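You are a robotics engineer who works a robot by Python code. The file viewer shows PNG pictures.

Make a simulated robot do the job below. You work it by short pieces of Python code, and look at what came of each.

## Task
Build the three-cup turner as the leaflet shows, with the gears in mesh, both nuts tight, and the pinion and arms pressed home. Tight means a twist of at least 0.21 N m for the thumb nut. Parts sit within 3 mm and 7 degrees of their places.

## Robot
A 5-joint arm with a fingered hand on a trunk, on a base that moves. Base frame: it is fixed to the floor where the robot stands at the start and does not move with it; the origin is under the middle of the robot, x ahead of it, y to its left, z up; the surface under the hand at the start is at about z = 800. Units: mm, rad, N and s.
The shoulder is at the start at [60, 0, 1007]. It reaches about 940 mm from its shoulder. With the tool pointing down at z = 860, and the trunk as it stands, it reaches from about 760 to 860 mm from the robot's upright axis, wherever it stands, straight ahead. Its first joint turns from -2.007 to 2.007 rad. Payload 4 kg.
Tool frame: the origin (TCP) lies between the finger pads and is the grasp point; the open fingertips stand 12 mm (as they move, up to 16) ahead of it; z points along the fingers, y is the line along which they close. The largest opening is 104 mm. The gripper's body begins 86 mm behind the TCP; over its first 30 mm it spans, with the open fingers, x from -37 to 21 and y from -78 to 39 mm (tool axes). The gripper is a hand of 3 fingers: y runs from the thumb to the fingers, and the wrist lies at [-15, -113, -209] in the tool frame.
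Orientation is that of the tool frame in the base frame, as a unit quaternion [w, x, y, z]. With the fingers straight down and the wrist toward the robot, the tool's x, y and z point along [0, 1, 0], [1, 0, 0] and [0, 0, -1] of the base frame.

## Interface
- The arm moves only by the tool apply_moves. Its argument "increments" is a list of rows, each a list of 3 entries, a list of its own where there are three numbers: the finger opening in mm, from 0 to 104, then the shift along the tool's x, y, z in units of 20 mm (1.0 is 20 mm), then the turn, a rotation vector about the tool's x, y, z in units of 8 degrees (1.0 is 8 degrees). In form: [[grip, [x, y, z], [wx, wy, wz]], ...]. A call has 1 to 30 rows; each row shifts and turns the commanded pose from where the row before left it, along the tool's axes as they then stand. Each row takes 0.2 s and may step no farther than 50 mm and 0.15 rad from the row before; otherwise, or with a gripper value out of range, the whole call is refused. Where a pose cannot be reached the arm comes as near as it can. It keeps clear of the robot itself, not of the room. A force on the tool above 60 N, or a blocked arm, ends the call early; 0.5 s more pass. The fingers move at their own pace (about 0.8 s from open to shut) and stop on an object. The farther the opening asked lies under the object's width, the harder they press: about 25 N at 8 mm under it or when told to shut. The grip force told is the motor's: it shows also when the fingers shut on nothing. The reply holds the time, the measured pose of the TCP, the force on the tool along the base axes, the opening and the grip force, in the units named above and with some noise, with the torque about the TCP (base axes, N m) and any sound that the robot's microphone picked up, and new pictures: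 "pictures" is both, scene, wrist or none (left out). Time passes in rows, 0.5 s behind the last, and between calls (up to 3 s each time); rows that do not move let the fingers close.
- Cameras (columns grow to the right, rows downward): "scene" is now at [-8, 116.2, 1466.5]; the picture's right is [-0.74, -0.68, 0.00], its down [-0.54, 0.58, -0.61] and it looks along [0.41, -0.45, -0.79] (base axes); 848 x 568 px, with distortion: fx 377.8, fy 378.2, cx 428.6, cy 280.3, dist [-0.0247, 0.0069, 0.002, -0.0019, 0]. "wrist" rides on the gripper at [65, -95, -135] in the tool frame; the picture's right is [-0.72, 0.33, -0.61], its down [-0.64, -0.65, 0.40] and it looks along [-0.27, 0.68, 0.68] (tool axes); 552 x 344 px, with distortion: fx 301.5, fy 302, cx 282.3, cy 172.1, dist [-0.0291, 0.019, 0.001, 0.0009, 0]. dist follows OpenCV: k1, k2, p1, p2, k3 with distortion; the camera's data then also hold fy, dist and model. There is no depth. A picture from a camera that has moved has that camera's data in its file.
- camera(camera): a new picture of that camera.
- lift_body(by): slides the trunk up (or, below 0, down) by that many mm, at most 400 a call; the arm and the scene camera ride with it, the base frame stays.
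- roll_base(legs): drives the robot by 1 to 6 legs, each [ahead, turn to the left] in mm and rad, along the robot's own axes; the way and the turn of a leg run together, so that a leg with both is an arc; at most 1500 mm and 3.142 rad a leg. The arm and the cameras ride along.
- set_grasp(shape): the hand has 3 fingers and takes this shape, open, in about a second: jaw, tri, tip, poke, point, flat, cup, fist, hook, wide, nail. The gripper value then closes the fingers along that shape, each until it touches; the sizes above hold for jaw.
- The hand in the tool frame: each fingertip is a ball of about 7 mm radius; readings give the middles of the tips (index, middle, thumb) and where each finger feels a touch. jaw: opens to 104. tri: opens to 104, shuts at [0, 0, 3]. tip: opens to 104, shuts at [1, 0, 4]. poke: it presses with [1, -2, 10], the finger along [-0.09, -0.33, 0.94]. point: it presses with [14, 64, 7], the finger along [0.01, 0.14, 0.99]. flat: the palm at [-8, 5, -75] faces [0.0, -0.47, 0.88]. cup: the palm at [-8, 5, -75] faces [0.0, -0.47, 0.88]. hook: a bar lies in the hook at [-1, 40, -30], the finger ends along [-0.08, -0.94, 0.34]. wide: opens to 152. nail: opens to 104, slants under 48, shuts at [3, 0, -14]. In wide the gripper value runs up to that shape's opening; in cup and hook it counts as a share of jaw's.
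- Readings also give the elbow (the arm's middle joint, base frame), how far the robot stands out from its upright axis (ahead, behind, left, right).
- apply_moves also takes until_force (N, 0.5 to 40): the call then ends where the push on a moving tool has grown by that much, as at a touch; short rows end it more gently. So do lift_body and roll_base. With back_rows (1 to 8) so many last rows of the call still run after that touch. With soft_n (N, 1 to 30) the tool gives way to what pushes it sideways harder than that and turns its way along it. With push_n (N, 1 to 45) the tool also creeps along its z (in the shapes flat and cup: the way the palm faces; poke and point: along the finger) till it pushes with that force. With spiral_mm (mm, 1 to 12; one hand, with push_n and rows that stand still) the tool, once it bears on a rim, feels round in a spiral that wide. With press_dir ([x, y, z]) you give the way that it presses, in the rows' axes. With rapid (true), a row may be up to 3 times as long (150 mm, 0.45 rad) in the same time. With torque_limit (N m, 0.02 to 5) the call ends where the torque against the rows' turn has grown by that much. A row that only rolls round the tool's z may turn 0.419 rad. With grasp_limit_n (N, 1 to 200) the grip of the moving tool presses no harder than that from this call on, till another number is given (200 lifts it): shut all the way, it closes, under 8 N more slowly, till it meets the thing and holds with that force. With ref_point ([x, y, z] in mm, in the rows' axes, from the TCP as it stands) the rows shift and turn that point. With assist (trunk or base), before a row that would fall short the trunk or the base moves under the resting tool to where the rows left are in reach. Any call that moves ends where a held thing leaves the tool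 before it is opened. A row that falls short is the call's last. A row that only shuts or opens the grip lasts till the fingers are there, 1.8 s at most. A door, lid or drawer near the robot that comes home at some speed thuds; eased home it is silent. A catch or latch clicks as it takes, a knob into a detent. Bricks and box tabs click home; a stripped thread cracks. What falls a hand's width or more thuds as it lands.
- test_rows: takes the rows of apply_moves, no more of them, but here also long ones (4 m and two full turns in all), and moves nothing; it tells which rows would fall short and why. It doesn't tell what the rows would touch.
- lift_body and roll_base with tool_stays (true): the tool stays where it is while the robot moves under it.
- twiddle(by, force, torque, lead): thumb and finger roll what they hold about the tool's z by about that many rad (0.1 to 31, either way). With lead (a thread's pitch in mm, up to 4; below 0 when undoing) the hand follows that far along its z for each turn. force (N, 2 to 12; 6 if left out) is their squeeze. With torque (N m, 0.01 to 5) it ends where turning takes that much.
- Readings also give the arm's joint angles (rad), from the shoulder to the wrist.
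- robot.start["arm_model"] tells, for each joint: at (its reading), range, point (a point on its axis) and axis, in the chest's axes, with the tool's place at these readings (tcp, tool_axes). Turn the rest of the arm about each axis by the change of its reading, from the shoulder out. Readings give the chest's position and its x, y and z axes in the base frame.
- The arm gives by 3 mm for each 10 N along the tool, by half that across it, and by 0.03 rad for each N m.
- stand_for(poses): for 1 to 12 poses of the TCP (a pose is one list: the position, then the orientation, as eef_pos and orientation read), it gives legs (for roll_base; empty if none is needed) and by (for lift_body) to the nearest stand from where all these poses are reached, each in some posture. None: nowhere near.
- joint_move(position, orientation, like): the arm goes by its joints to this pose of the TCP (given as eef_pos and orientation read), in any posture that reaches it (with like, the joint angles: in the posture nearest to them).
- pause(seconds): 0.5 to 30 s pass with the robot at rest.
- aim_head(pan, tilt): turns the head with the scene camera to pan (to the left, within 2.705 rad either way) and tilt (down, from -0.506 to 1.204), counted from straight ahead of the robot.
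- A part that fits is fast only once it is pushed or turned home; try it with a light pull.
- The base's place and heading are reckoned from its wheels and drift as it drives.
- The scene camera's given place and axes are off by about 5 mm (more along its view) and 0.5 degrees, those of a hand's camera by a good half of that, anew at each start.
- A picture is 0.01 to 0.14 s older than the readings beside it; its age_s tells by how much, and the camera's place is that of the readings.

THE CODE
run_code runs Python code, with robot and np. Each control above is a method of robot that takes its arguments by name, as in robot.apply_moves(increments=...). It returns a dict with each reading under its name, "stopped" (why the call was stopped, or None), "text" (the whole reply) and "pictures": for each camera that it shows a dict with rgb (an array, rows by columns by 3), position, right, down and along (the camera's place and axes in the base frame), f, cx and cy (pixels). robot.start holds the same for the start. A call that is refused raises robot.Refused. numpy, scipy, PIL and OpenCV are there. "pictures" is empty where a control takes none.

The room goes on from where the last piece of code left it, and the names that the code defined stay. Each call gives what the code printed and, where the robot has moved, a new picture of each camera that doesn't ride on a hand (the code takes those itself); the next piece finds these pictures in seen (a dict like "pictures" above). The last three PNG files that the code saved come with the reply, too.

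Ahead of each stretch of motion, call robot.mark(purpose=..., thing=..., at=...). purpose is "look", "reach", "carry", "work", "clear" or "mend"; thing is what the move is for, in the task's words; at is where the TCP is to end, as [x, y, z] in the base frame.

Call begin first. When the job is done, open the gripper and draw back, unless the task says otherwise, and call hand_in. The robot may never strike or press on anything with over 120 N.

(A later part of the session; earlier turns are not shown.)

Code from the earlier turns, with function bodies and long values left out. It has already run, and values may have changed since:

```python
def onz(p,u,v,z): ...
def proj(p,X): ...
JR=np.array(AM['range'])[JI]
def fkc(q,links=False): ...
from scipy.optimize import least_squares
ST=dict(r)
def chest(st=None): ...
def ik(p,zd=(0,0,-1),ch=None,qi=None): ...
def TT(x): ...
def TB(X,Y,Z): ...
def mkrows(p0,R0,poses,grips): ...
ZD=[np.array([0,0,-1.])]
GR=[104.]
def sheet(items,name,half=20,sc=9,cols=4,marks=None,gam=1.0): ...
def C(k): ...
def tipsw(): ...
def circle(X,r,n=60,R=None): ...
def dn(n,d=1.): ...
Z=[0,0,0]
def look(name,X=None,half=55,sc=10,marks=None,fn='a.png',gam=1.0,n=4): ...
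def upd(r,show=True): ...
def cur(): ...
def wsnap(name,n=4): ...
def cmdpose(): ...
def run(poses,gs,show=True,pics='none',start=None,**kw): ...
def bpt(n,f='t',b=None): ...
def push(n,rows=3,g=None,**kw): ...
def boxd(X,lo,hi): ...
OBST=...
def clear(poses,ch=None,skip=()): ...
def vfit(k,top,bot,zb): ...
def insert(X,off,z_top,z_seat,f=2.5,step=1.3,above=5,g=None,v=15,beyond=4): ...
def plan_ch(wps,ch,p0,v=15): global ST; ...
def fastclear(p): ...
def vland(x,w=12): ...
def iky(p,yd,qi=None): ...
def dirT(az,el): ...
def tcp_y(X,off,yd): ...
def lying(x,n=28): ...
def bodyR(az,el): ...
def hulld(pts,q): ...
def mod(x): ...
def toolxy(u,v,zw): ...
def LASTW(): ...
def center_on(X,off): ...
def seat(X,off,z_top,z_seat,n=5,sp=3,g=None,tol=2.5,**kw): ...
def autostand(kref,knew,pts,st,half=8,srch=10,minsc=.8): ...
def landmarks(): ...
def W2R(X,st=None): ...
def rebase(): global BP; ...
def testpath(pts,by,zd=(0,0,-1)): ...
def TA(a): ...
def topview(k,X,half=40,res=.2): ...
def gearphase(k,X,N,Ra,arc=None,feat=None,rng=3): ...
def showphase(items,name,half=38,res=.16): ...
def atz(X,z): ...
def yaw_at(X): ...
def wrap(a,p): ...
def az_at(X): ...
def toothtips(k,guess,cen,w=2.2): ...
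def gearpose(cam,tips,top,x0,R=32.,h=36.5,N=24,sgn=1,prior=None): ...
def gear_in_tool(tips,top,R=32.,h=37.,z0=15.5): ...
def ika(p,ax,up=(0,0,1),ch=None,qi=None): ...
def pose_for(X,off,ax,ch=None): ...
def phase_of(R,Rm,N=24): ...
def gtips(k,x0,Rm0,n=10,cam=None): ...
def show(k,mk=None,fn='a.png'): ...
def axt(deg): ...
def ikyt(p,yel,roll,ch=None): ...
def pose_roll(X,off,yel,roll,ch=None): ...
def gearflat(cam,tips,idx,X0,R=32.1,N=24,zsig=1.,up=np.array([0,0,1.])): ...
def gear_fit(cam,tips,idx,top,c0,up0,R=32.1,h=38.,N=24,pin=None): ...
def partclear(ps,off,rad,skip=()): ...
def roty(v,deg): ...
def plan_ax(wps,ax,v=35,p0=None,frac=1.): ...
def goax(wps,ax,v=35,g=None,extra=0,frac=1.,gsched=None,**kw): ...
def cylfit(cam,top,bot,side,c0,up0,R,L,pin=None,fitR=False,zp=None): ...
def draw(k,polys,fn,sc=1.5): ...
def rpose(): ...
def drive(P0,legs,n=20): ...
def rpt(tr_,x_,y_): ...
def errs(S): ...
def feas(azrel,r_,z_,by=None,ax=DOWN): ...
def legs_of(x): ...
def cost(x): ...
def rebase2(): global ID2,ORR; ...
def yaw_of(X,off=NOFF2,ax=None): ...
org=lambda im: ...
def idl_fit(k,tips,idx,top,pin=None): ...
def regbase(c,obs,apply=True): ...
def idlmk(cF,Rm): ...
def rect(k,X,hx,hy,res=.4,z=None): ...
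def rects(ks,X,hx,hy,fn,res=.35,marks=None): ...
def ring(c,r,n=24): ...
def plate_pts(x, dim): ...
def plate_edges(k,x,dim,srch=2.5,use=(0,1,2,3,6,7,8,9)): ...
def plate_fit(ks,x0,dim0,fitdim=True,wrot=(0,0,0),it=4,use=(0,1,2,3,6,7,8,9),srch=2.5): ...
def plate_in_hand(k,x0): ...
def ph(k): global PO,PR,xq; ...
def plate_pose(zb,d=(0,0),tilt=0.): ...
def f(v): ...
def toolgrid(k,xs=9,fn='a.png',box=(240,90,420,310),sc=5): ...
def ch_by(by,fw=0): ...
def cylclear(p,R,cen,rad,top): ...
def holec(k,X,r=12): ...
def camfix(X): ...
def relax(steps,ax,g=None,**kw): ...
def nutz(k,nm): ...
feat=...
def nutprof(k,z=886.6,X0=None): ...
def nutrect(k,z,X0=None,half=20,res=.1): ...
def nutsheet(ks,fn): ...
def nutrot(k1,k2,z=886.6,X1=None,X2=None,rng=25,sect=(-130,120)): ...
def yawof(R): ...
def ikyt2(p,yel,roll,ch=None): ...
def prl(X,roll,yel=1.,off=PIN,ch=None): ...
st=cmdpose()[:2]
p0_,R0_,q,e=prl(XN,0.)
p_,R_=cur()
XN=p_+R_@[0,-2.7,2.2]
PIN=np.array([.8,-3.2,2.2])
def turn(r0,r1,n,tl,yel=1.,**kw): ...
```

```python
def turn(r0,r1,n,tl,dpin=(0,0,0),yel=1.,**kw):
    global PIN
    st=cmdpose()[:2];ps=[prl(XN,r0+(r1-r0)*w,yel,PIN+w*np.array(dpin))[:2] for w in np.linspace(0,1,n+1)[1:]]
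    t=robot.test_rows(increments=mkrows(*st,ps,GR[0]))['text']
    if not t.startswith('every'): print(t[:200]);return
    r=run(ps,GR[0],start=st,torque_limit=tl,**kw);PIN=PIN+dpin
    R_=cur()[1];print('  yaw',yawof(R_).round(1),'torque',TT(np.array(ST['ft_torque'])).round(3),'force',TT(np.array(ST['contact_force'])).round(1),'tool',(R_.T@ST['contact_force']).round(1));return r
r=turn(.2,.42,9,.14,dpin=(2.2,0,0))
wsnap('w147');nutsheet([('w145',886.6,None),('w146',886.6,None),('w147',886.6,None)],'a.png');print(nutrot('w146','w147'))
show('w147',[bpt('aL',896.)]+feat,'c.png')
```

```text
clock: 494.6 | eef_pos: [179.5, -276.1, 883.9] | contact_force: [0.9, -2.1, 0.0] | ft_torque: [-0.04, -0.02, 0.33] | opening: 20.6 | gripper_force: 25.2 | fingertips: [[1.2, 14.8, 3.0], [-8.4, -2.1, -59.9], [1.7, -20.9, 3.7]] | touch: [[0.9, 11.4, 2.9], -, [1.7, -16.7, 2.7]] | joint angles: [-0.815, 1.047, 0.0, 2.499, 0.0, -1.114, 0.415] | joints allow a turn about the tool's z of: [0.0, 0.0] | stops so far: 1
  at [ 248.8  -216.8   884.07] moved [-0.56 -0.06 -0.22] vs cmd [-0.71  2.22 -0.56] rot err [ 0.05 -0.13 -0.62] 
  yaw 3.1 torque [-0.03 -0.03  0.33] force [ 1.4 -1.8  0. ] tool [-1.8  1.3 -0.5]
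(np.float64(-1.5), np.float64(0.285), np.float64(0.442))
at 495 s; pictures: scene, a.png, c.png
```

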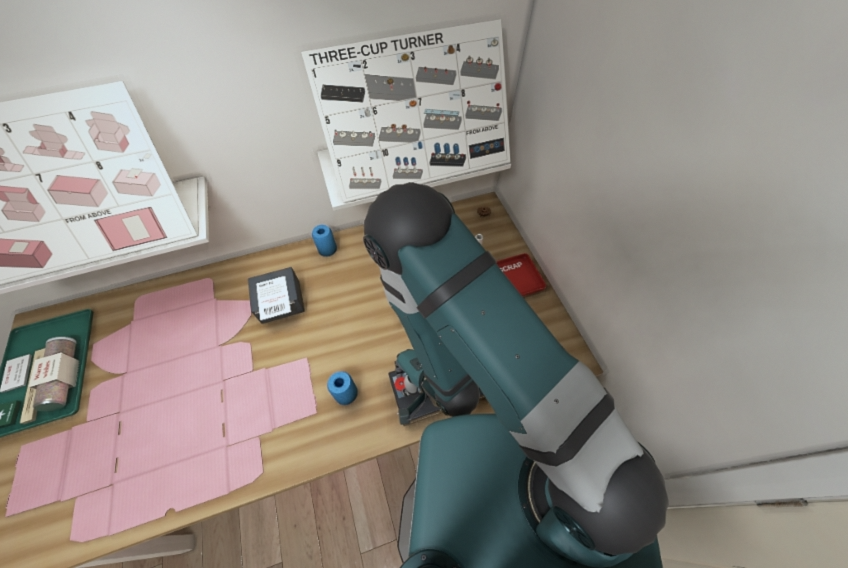

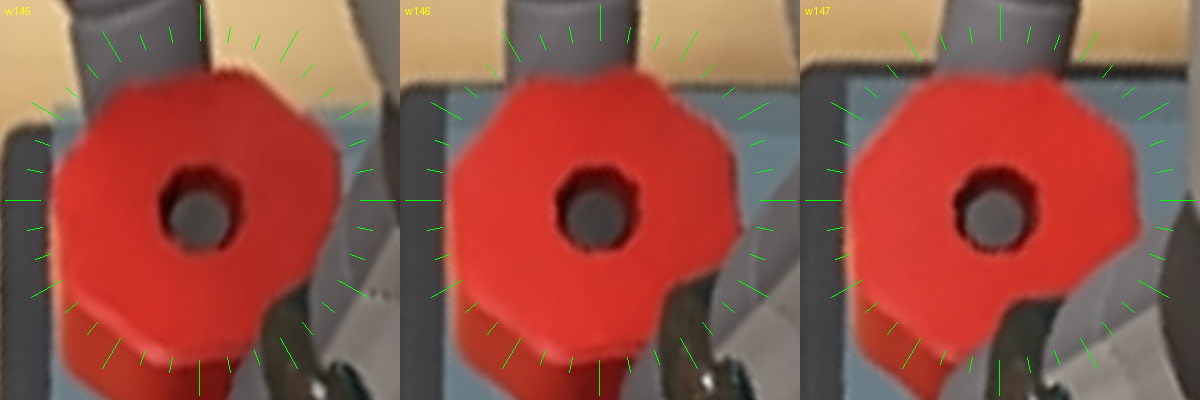

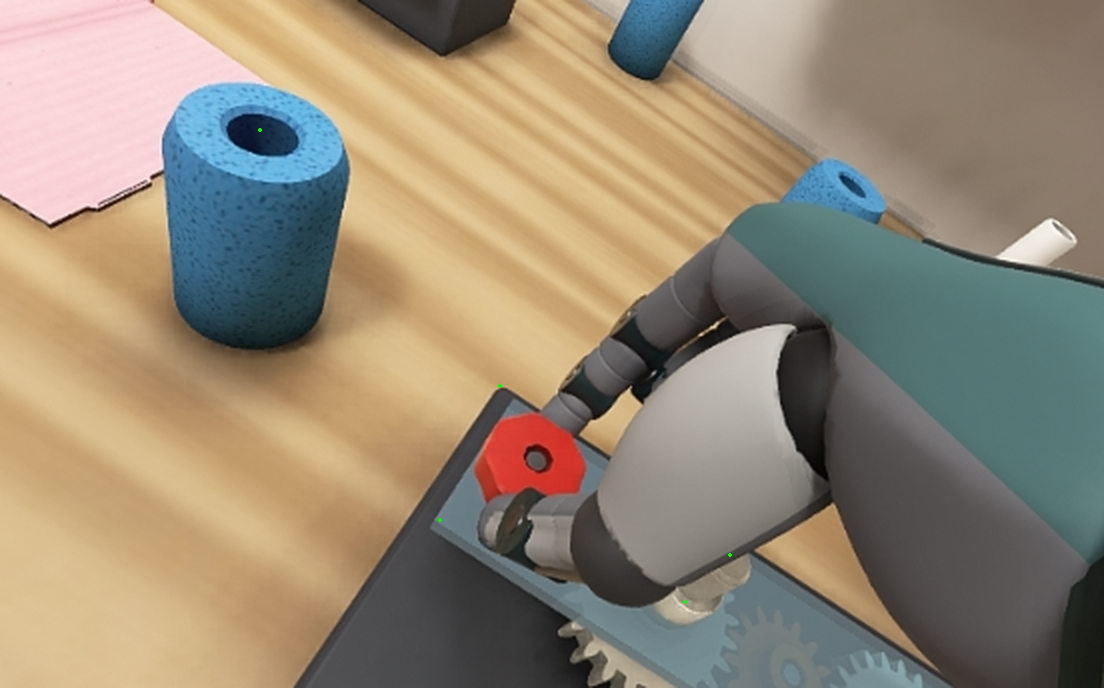

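```python
OBST['nL']=([232,-230,870],[263,-199,888]);OBST.pop('sL',None)
nR=TB(675.2,-455.2,809.)
pN,RN=pose_for(atz(nR,810.)-TB(1.5,0,0),[.1,0,3.4],axt(1.5));print(TT(pN),ika(pN,axt(1.5))[0],clear([(pN,RN)]))
ph_=pN+[0,0,21]
def mixplan(wps,ax,v=35,frac=1.):
    return plan_ax(wps,ax,v,frac=frac)
for wps in ([cur()[0]+[0,0,25],TB(330,-270,945),TB(520,-400,975),TB(600,-440,950),TB(650,-452,885),ph_],
            [cur()[0]+[0,0,25],TB(330,-260,935),TB(520,-360,950),TB(610,-400,925),TB(660,-440,870),ph_]):
    st,ps=plan_ax(wps,axt(1.5),v=40,frac=.25);print(len(ps),clear(ps[2:]),robot.test_rows(increments=mkrows(*st,ps,40))['text'][:150])
```

```text
[ 673.6  -455.29  813.4 ] [-0.29  1.58  0.78  0.11 -0.  ] {'arms': (18, 19, [674.0, -455.0, 813.0])}
17 {'arms': (10, 1, [593.0, -438.0, 954.0]), 'shelfR': (9, 13, [593.0, -438.0, 954.0])} every row is in reach
fingertips at the last pose, as now bent (base frame): [[538.0, -627.0, 832.0], [518.0, -628.0, 893.0], [506.0, -612.0, 831.0]]
17 {'gL': (37, 1, [304.0, -245.0, 931.0]), 'nL': (39, 1, [304.0, -245.0, 931.0]), 'arms': (8, 8, [598.0, -394.0, 931.0]), 'shelfR': (24, 16, [626.0, -411.0, 914.0])} every row is in reach
fingertips at the last pose, as now bent (base frame): [[538.0, -627.0, 832.0], [517.0, -628.0, 893.0], [506.0, -611.0, 831.0]]
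at 495 s; pictures: scene
```

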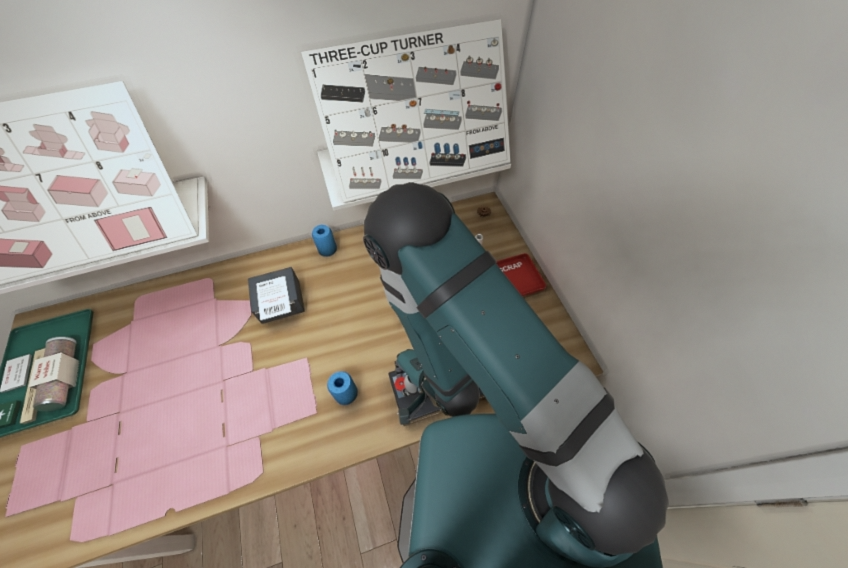

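```python
for wps in ([cur()[0]+[0,0,25],TB(330,-250,935),TB(520,-325,940),TB(622,-358,908),TB(664,-420,868),ph_],
            [cur()[0]+[0,0,25],TB(330,-250,935),TB(520,-320,938),TB(630,-352,900),TB(668,-415,866),ph_]):
    st,ps=plan_ax(wps,axt(1.5),v=15,frac=.25);print(len(ps),clear(ps[6:]))
```

```text
41 {'foam1': (19, 1, [617.0, -354.0, 911.0]), 'shelfR': (26, 16, [637.0, -372.0, 899.0]), 'arms': (28, 19, [674.0, -455.0, 834.0])}
41 {'foam1': (13, 1, [610.0, -342.0, 911.0]), 'shelfR': (25, 17, [663.0, -399.0, 875.0]), 'arms': (28, 19, [674.0, -455.0, 834.0])}
at 495 s; pictures: scene
```

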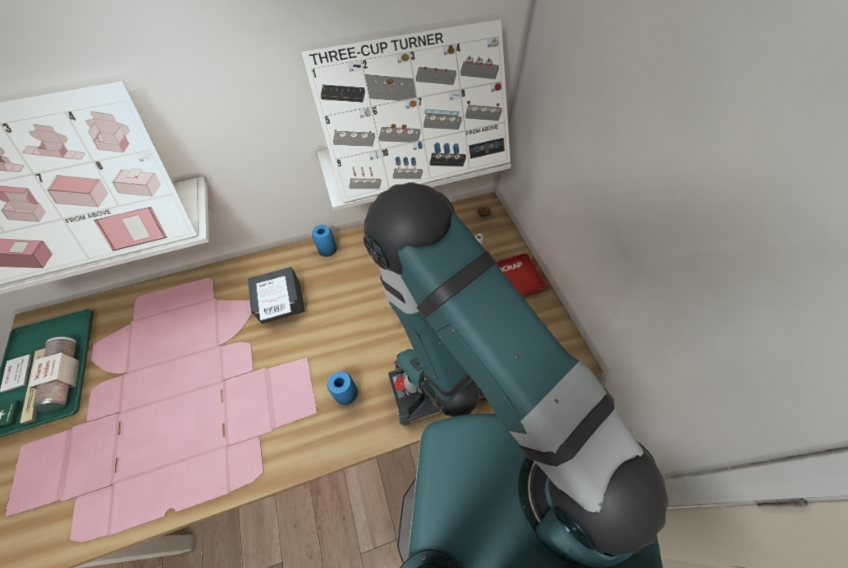

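```python
robot.mark(purpose='reach',thing='thumb nut',at=[float(x) for x in pN])
WR=[TB(330,-250,935),TB(520,-325,940),TB(622,-358,908),TB(664,-420,868)]
st,ps=plan_ax([cur()[0]+[0,0,25]]+WR+[ph_],axt(1.5),v=32,frac=.25);print(len(ps))
r=run([st]+ps,40,start=st);ZD[0]=ps[-1][1][:,2]
wsnap('w148');c=C('w148');u,v=proj(c,atz(nR,813.6))[0]
sheet([('w148',u,v,proj(c,np.r_[circle(atz(nR,813.6),15,24),tipsw()]))],'b.png',half=50,sc=8)
b=holec('w148',atz(nR,813.6));Xn=camfix(onz(c,*b,813.6));print(b,TT(Xn))
```

```text
20
clock: 499.9 | eef_pos: [524.2, -621.5, 834.9] | contact_force: [-0.2, 0.4, 0.2] | ft_torque: [0.0, -0.01, 0.02] | opening: 42.3 | gripper_force: 0.2 | fingertips: [[0.1, 26.8, 3.2], [-9.2, -3.7, -47.0], [-0.3, -28.2, 2.7]] | joint angles: [-0.295, 1.508, 0.0, 0.86, 0.0, 0.099, -0.002] | joints allow a turn about the tool's z of: [0.0, 0.0] | stops so far: 1
  at [ 673.65 -454.65  834.08] moved [ 424.85 -237.85  -49.99] vs cmd [ 0.06  0.64 -0.32] rot err [-0.13 -0.12 -0.13] 
(np.float64(254.32580980990295), np.float64(234.75473206989707)) [ 676.21 -453.38  815.56]
at 500 s; pictures: scene, b.png
```

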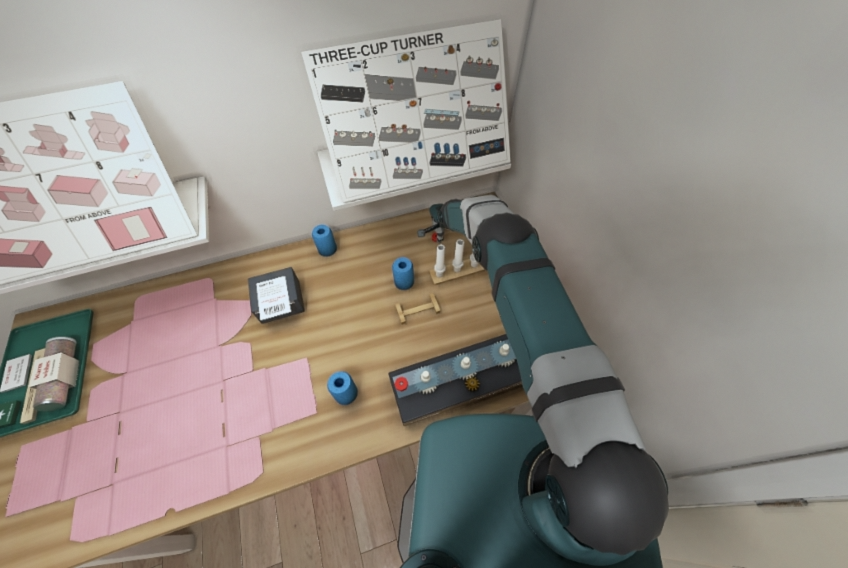

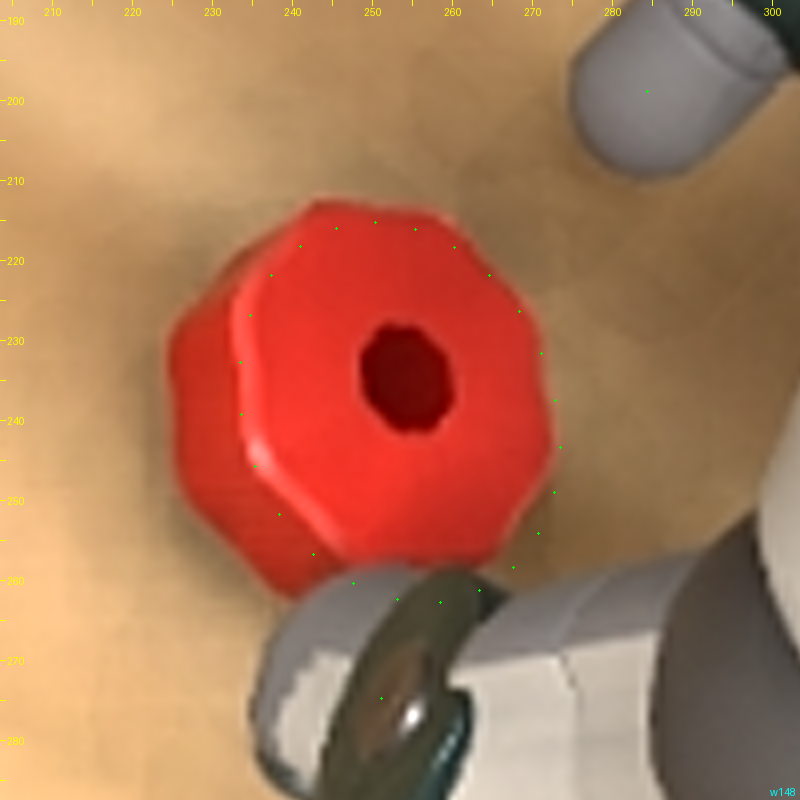

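```python
pN,RN=pose_for(atz(Xn,810.3),[.1,-.5,3.4],axt(1.5));print(TT(pN))
st=cmdpose()[:2];ps=[]
for z in [829,824,820,817.5,815.7,814.5,813.8]:
    p_=atz(pN,z);ps.append((p_,ika(p_,axt(1.5))[1]))
r=run(ps,40,start=st,until_force=1.5)
print(ST.get('touch'))
if not r['stopped']:
    r=robot.apply_moves(increments=[[33,Z,Z],[20,Z,Z],[20,Z,Z]],grasp_limit_n=7);upd(r);GR[0]=20
look('w149',half=60,sc=8,fn='a.png')
```

```text
[ 676.61 -453.53  813.71]
clock: 501.6 | eef_pos: [528.1, -621.7, 813.5] | contact_force: [0.2, -1.3, 0.0] | ft_torque: [0.03, -0.01, 0.0] | opening: 42.3 | gripper_force: 0.1 | fingertips: [[0.1, 26.8, 3.2], [-9.2, -3.7, -47.0], [-0.3, -28.2, 2.7]] | joint angles: [-0.297, 1.592, 0.0, 0.747, 0.0, 0.127, 0.0] | joints allow a turn about the tool's z of: [0.0, 0.0] | stops so far: 1
  at [ 677.72 -454.25  813.63] moved [  4.07   0.4  -20.45] vs cmd [ 1.12 -0.72 -0.17] rot err [-0.18 -0.04  0.  ] 
None
clock: 503.7 | eef_pos: [528.2, -621.8, 813.6] | contact_force: [0.0, -0.5, -0.2] | mean force: [-0.11, 0.11, 0.0] | ft_torque: [0.0, 0.01, -0.01] | opening: 28.8 | gripper_force: 6.5 | fingertips: [[1.3, 20.1, 2.9], [-9.0, -4.7, -50.3], [1.0, -18.9, 1.9]] | touch: [[1.2, 15.1, 3.4], -, [0.8, -12.9, 1.8]] | joint angles: [-0.297, 1.592, 0.0, 0.747, 0.0, 0.127, 0.0] | joints allow a turn about the tool's z of: [0.0, 0.0] | stops so far: 1
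at 504 s; pictures: scene, a.png
```

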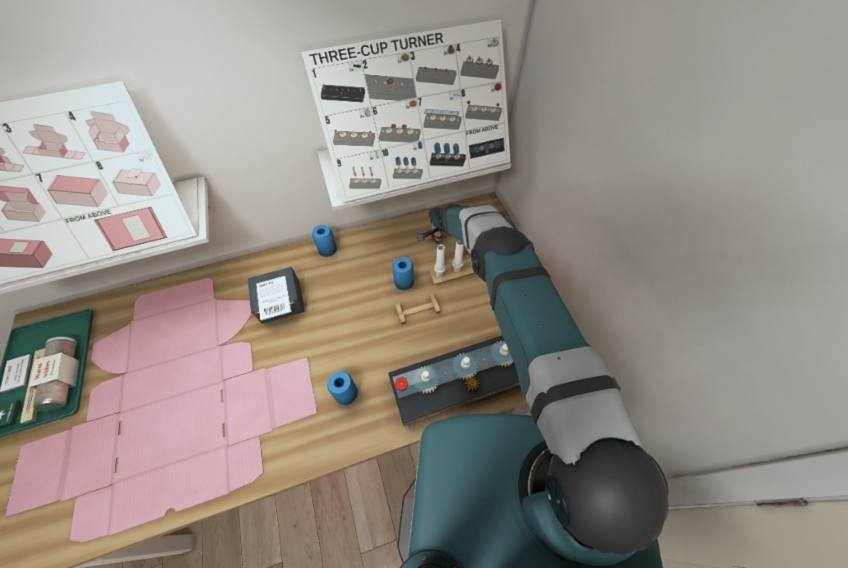

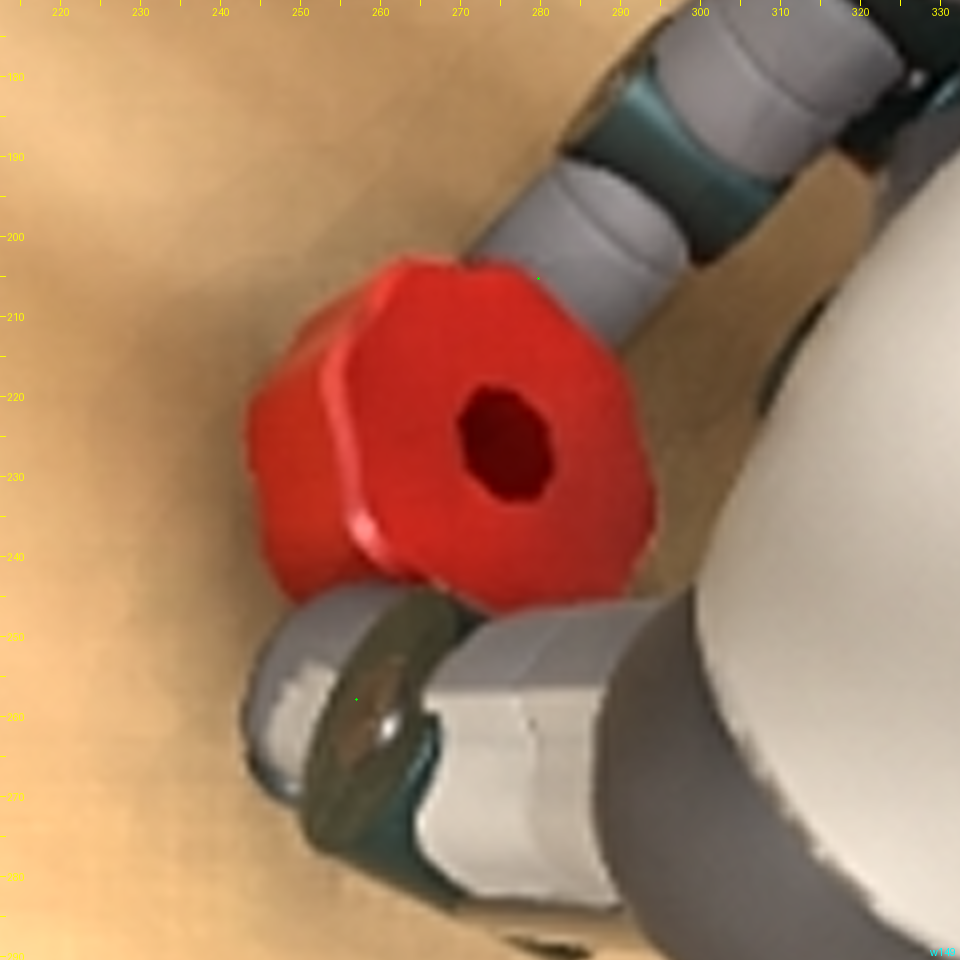

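```python
h0=holec('w149',onz(C('w149'),275.7,226,813.6));p0_,R0_=cur();NT=R0_.T@(onz(C('w149'),*h0,813.6)-p0_);NAX=R0_.T@[0,0,1.];print(h0,NT,NAX);NB=NT-13.9*NAX
p1,R1=pose_for(bpt('sR',890.),NB,NAX)
wps=[cur()[0]+[0,0,18],TB(664,-420,868),TB(620,-360,908),TB(505,-352,930),TB(400,-430,928),p1+TB(30,8,14),p1]
st,ps=plan_ax(wps,NAX,v=15);print(clear(ps),partclear(ps,NB,15))
st,ps=plan_ax(wps,NAX,v=28);print(len(ps),robot.test_rows(increments=mkrows(*st,ps+[(p1-[0,0,22],R1)],20))['text'][:100])
robot.mark(purpose='carry',thing='thumb nut',at=[float(x) for x in p1-[0,0,12]])
r=relax([[0,0,2],[0,0,5],[0,0,5]],NAX)
wsnap('w150');p_,R_=cur();print(holec('w150',p_+R_@NT),ST.get('touch'))
```

```text
(np.float64(275.80921583006966), np.float64(226.23406079393067)) [-0.67  3.77  0.21] [-0.    0.03 -1.  ]
{'arms': (24, 19, [677.0, -454.0, 821.0]), 'shelfR': (26, 16, [641.0, -378.0, 895.0]), 'foam1': (21, 1, [608.0, -357.0, 912.0]), 'gR': (28, 1, [281.0, -518.0, 919.0]), 'sR': (13, 0, [244.0, -529.0, 904.0]), 'plate': (21, 1, [244.0, -529.0, 904.0]), 'gRh': (35, 1, [247.0, -528.0, 906.0]), 'gRd': (37, 1, [244.0, -529.0, 904.0])} {'foam1': (15, [597.0, -356.0, 902.0]), 'sR': (6, [247.0, -531.0, 890.0]), 'plate': (18, [247.0, -531.0, 890.0])}
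24 every row is in reach
fingertips at the last pose, as now bent (base frame): [[105.0, -589.0, 880.0]
clock: 504.7 | eef_pos: [528.0, -621.4, 826.1] | contact_force: [0.0, 0.5, -0.4] | ft_torque: [-0.03, -0.02, 0.02] | opening: 26.9 | gripper_force: 6.5 | fingertips: [[1.3, 20.1, 2.9], [-8.9, -3.3, -57.4], [-0.3, -19.2, 3.4]] | touch: [[0.9, 14.8, 2.9], -, [-0.5, -13.5, 3.6]] | joint angles: [-0.297, 1.55, 0.0, 0.801, 0.0, 0.115, 0.0] | joints allow a turn about the tool's z of: [0.0, 0.0] | stops so far: 1
  at [ 676.85 -453.79  824.6 ] moved [-0.97  0.46 10.9 ] vs cmd [ 0.11 -0.26 -1.26] rot err [ 0.02 -0.02  0.03] 
(np.float64(275.6496989560592), np.float64(227.00651284829638)) [[0.9, 14.8, 2.9], None, [-0.5, -13.5, 3.6]]
at 505 s; pictures: scene
```

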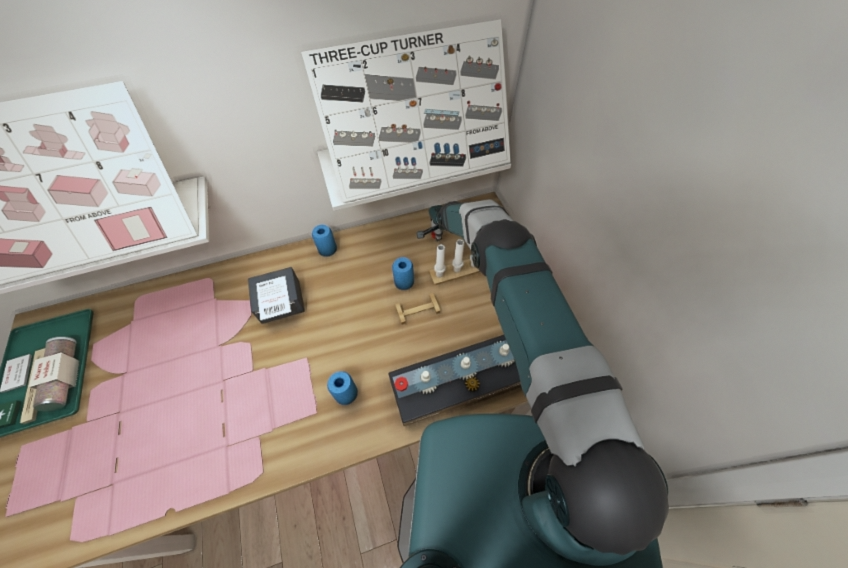

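```python
wps[0]=cur()[0]+TB(-1,4,12)
r=goax(wps,NAX,v=28)
wsnap('w151');p_,R_=cur();print(holec('w151',p_+R_@NT),ST.get('touch'),TT(p_+R_@NB),TT(bpt('sR',883.8)))
c=C('w151');sheet([('w149',260,228),('w151',260,228,proj(c,np.r_[circle(bpt('sR',865.),9,24),circle(bpt('sR',871.),4.9,12),circle(bpt('sR',883.8),3,12)]))],'b.png',half=50,sc=8);show('w151',[bpt('aR',896.),bpt('iR',862.),bpt('aM',896.)],'c.png')
```

```text
clock: 509.7 | eef_pos: [89.0, -576.1, 904.1] | contact_force: [0.0, 0.6, -0.3] | ft_torque: [0.0, 0.02, 0.0] | opening: 27.3 | gripper_force: 7.2 | fingertips: [[1.3, 20.1, 2.9], [-8.5, -2.7, -58.0], [0.9, -18.1, 2.6]] | touch: [[0.8, 14.6, 2.4], -, [0.0, -14.1, 3.2]] | joint angles: [0.103, 0.923, 0.0, 2.529, 0.0, -0.983, -0.007] | joints allow a turn about the tool's z of: [0.0, 0.0] | stops so far: 1
  at [ 242.7  -530.18  903.54] moved [-434.14  -76.39   78.95] vs cmd [-1.29 -1.46 -0.45] rot err [ 0.15 -0.21 -0.11] 
(np.float64(275.0233992090625), np.float64(226.24002754773352)) [[0.8, 14.6, 2.4], None, [0.0, -14.1, 3.2]] [ 245.57 -532.69  889.54] [ 246.92 -531.2   883.8 ]
at 510 s; pictures: scene, b.png, c.png
```

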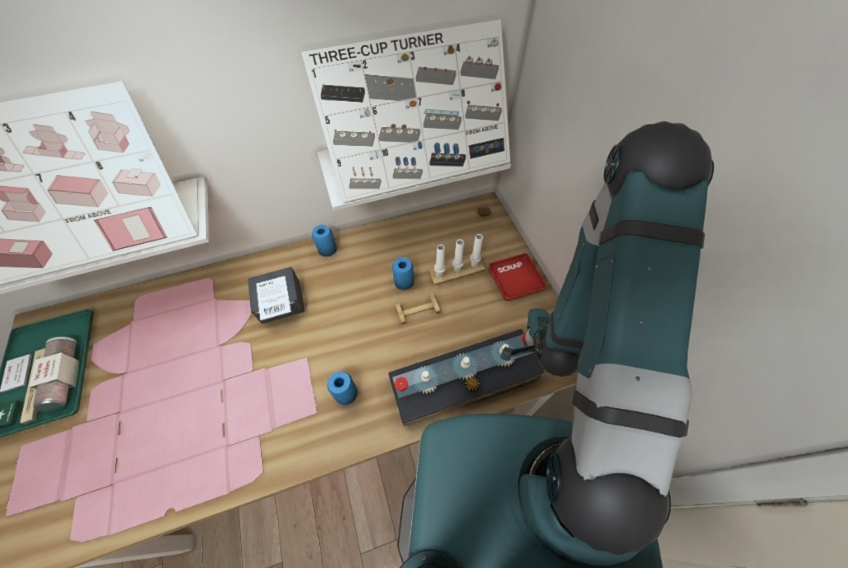

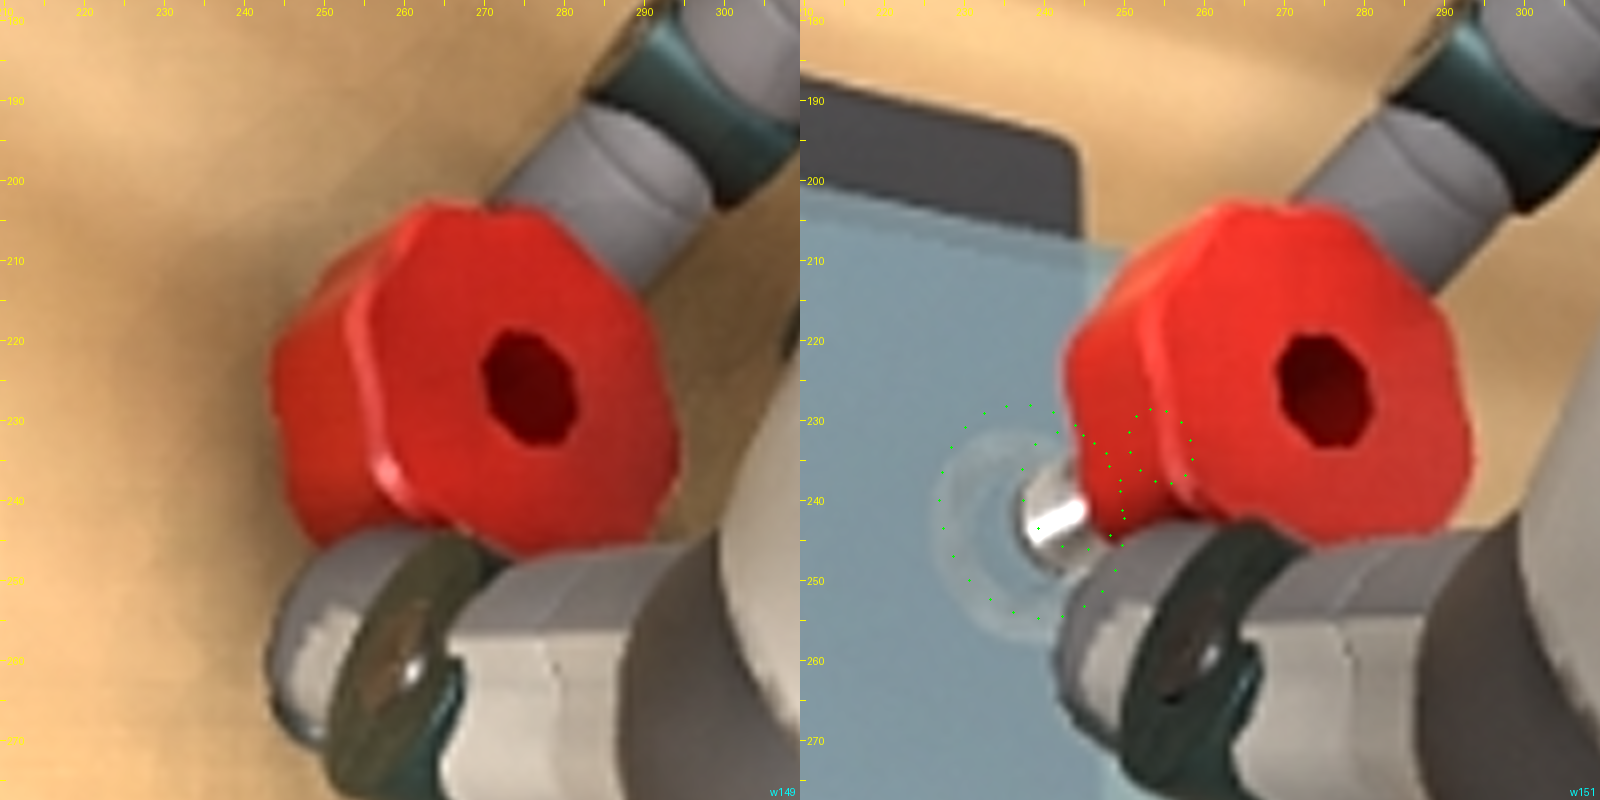

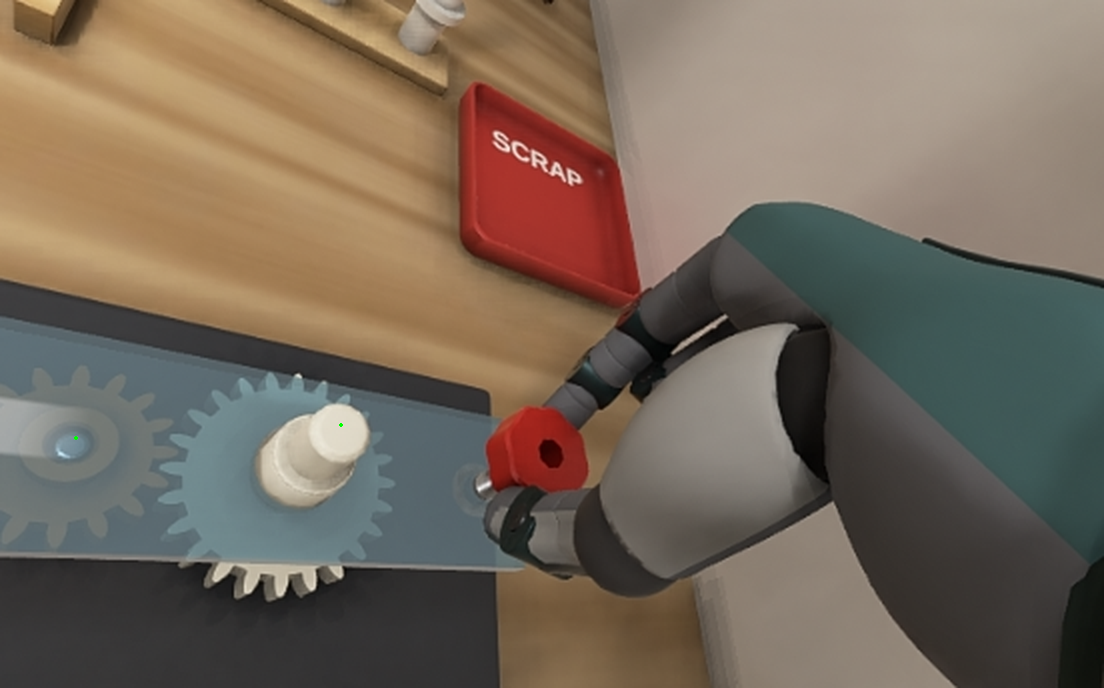

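```python
c=C('w151');S1=onz(c,237.5,244.4,865.);S2=onz(c,242.2,242.2,871.);print(TT(S1),TT(S2),TT(onz(c,168.5,215.2,895.3)),TT(bpt('aR',895.)))
p_,R_=cur();h=holec('w151',p_+R_@NT);top=onz(c,*h,(p_+R_@NT)[2]);NT=R_.T@(top-p_);NB=NT-13.9*NAX;nb=p_+R_@NB
SR=(S1+S2)/2;d=atz(SR,0)-atz(nb,0);st=cmdpose()[:2];print(TT(nb),TT(d),TT(st[0]-p_))
# the arm stood off its aim by (st-p); when it moves on it takes about half of that up
d=d-.5*atz(st[0]-p_,0)
r=relax([d*.6-[0,0,1.5],d*.4-[0,0,1.5]]+dn(13,1),NAX,until_force=2)
p_,R_=cur();print('nut bottom',TT(p_+R_@NB),ST.get('touch'))
wsnap('w152');print(holec('w152',p_+R_@NT))
sheet([('w152',265,228,proj(C('w152'),np.r_[circle(atz(SR,865.),9,24)]))],'a.png',half=50,sc=8)
```

```text
[ 244.71 -530.09  865.  ] [ 244.58 -529.97  871.  ] [ 245.61 -472.57  895.3 ] [ 247.09 -473.03  895.  ]
[ 245.49 -532.1   889.54] [-0.84  2.06  0.  ] [1.11 1.32 0.3 ]
clock: 511.8 | eef_pos: [90.2, -574.6, 898.5] | contact_force: [-0.5, -0.2, 0.7] | ft_torque: [-0.01, 0.02, 0.05] | opening: 27.4 | gripper_force: 7.7 | fingertips: [[1.3, 20.1, 2.9], [-8.5, -2.7, -58.0], [-0.2, -17.8, 2.8]] | touch: [[0.6, 15.9, 2.6], -, [-0.1, -13.1, 3.0]] | joint angles: [0.098, 0.946, 0.0, 2.522, 0.0, -1.002, -0.003] | joints allow a turn about the tool's z of: [0.0, 0.0] | stops so far: 1 | stopped in row 8: the force on the tool changed by as much as was asked; the commanded pose now lies on the row's line, as far along as the tool got
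  at [ 243.09 -527.95  898.3 ] moved [ 0.39  2.23 -5.24] vs cmd [ 0.68 -0.49 10.46] rot err [-0.01 -0.09 -0.06] STOP
nut bottom [ 245.93 -529.86  884.31] [[0.6, 15.9, 2.6], None, [-0.1, -13.1, 3.0]]
(np.float64(275.318534705495), np.float64(226.23812229037065))
at 512 s; pictures: scene, a.png
```

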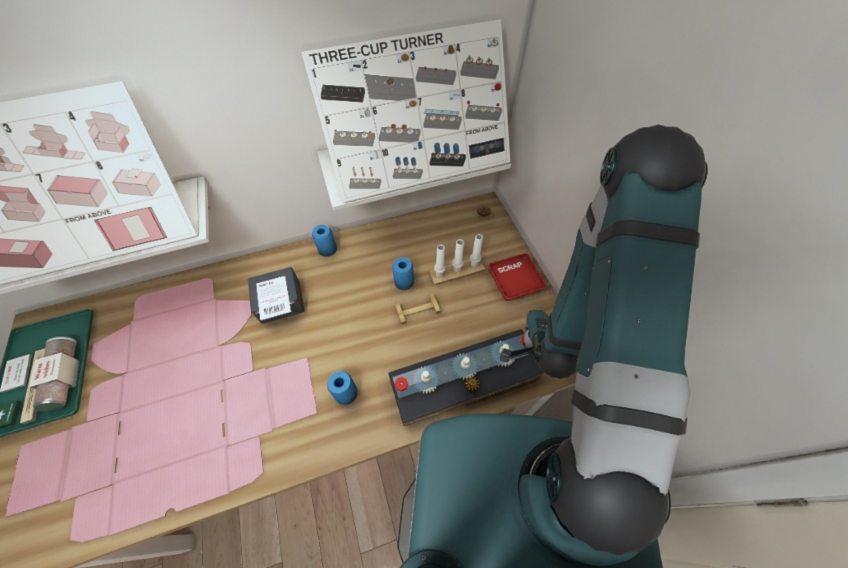

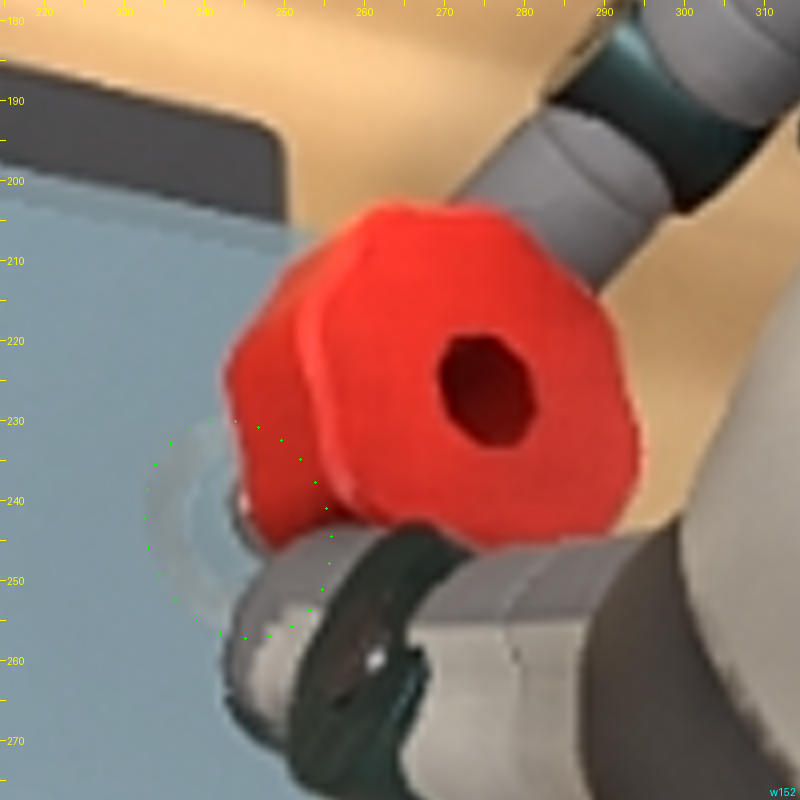

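```python
r=relax([TB(-.8,0,.4),TB(-.8,0,0),[0,0,0]]+dn(11,1),NAX,until_force=2)
p_,R_=cur();print('nut bottom',TT(p_+R_@NB),ST.get('touch'))
wsnap('w153');print(holec('w153',p_+R_@NT))
sheet([('w153',265,228,proj(C('w153'),np.r_[circle(atz(SR,865.),9,24)]))],'b.png',half=50,sc=8)
```

```text
clock: 513.5 | eef_pos: [89.6, -575.0, 897.0] | contact_force: [0.9, -0.2, -0.2] | ft_torque: [-0.01, 0.0, 0.03] | opening: 27.2 | gripper_force: 6.7 | fingertips: [[0.3, 19.2, 3.4], [-8.5, -2.7, -58.0], [-0.2, -17.8, 2.8]] | touch: [[0.8, 15.2, 2.7], -, [-0.3, -13.7, 2.7]] | joint angles: [0.099, 0.951, 0.0, 2.52, 0.0, -1.005, -0.003] | joints allow a turn about the tool's z of: [0.0, 0.0] | stops so far: 1 | stopped in row 6: the force on the tool changed by as much as was asked; the commanded pose now lies on the row's line, as far along as the tool got
  at [ 242.64 -528.56  896.72] moved [-0.45 -0.62 -1.59] vs cmd [ 1.62 -0.78  9.1 ] rot err [-0.04 -0.13 -0.18] STOP
nut bottom [ 245.48 -530.48  882.72] [[0.8, 15.2, 2.7], None, [-0.3, -13.7, 2.7]]
(np.float64(275.451625054991), np.float64(226.0995246846964))
at 514 s; pictures: scene, b.png
```

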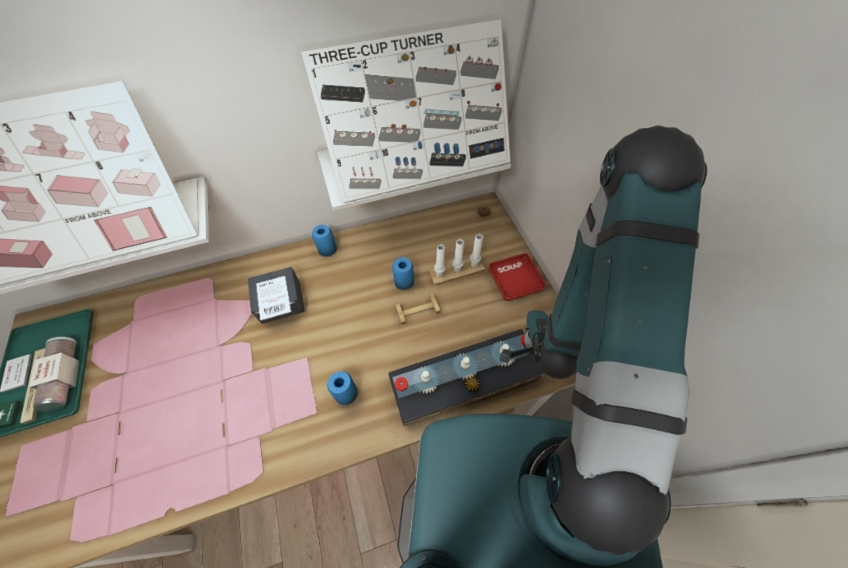

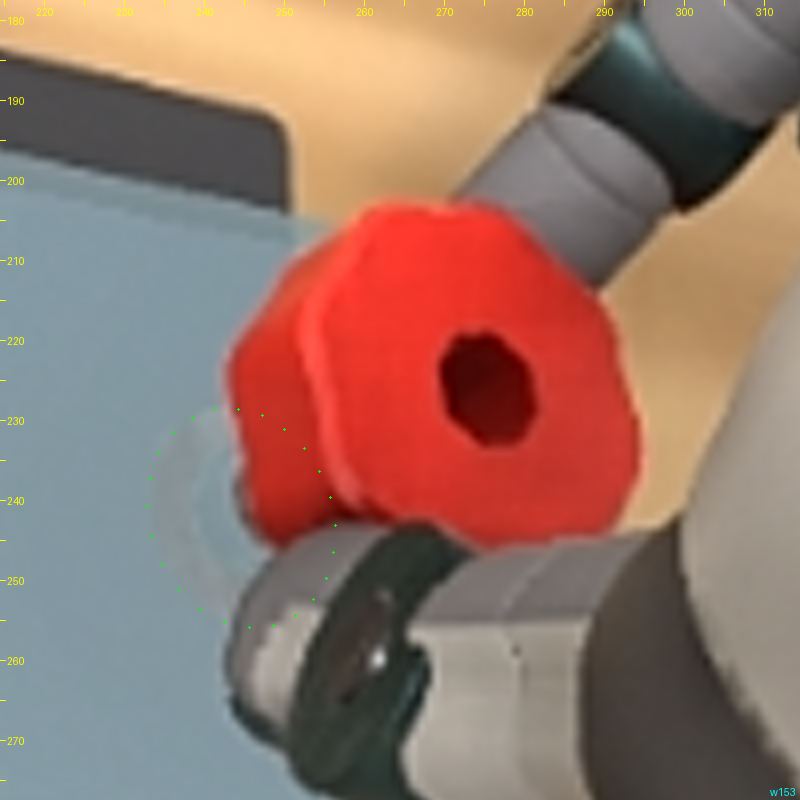

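```python
r=push(3,rows=6)
p_,R_=cur();print('nut bottom',TT(p_+R_@NB),ST.get('touch'))
wsnap('w154');print(holec('w154',p_+R_@NT))
sheet([('w154',265,228,proj(C('w154'),np.r_[circle(atz(SR,865.),9,24)]))],'a.png',half=50,sc=8)
```

```text
clock: 515.0 | eef_pos: [89.2, -573.9, 891.9] | contact_force: [0.0, -1.3, -0.4] | mean force: [0.31, -0.6, -0.13] | ft_torque: [0.01, 0.01, 0.0] | opening: 27.2 | gripper_force: 7.0 | fingertips: [[0.3, 19.2, 3.4], [-8.5, -2.7, -58.0], [-0.2, -17.8, 2.8]] | touch: [[0.4, 14.7, 3.1], -, [-0.3, -13.0, 3.4]] | joint angles: [0.099, 0.97, 0.0, 2.508, 0.0, -1.014, -0.003] | joints allow a turn about the tool's z of: [0.0, 0.0] | stops so far: 1
  at [ 243.17 -528.68  891.73] moved [ 0.52 -0.12 -4.98]
nut bottom [ 246.01 -530.61  877.74] [[0.4, 14.7, 3.1], None, [-0.3, -13.0, 3.4]]
(np.float64(275.64332470614573), np.float64(226.1841910290203))
at 515 s; pictures: scene, a.png
```

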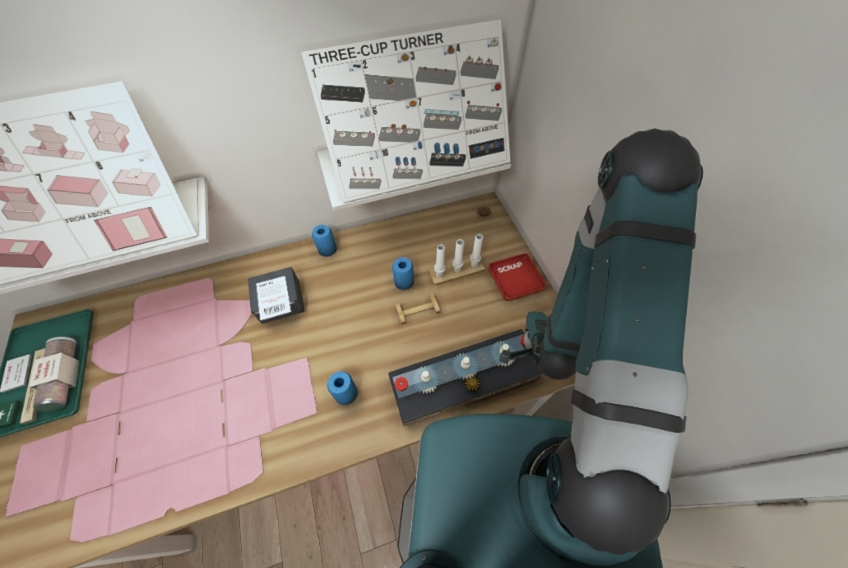

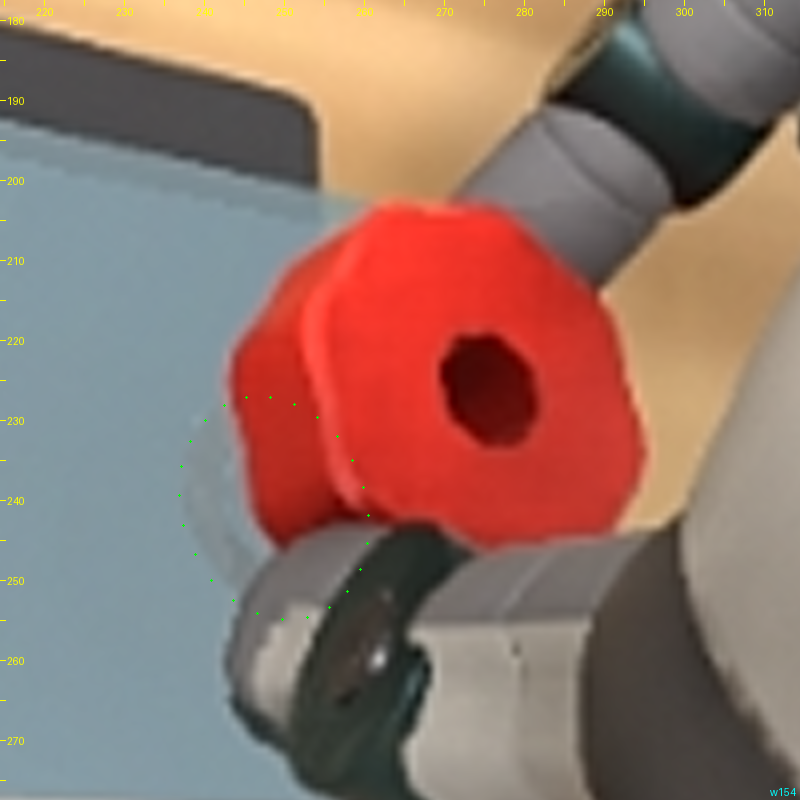

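```python
r=push(2.5,rows=3)
p_,R_=cur();print('nut bottom',TT(p_+R_@NB),ST.get('touch'))
wsnap('w155');print(holec('w155',p_+R_@NT))
```

```text
clock: 515.9 | eef_pos: [89.1, -573.9, 889.6] | contact_force: [0.5, -1.6, 1.5] | mean force: [0.43, -1.26, 0.03] | ft_torque: [0.0, 0.01, 0.0] | opening: 27.5 | gripper_force: 7.2 | fingertips: [[0.3, 19.2, 3.4], [-8.5, -2.7, -58.0], [0.1, -17.7, 1.8]] | touch: [[1.6, 15.4, 2.6], -, [0.8, -11.7, 3.4]] | joint angles: [0.101, 0.979, 0.0, 2.505, 0.0, -1.019, -0.005] | joints allow a turn about the tool's z of: [0.0, 0.0] | stops so far: 1
  at [ 242.32 -528.61  889.36] moved [-0.84  0.07 -2.37]
nut bottom [ 245.16 -530.54  875.37] [[1.6, 15.4, 2.6], None, [0.8, -11.7, 3.4]]
(np.float64(276.5433632456499), np.float64(225.45924407478105))
at 516 s; pictures: scene
```

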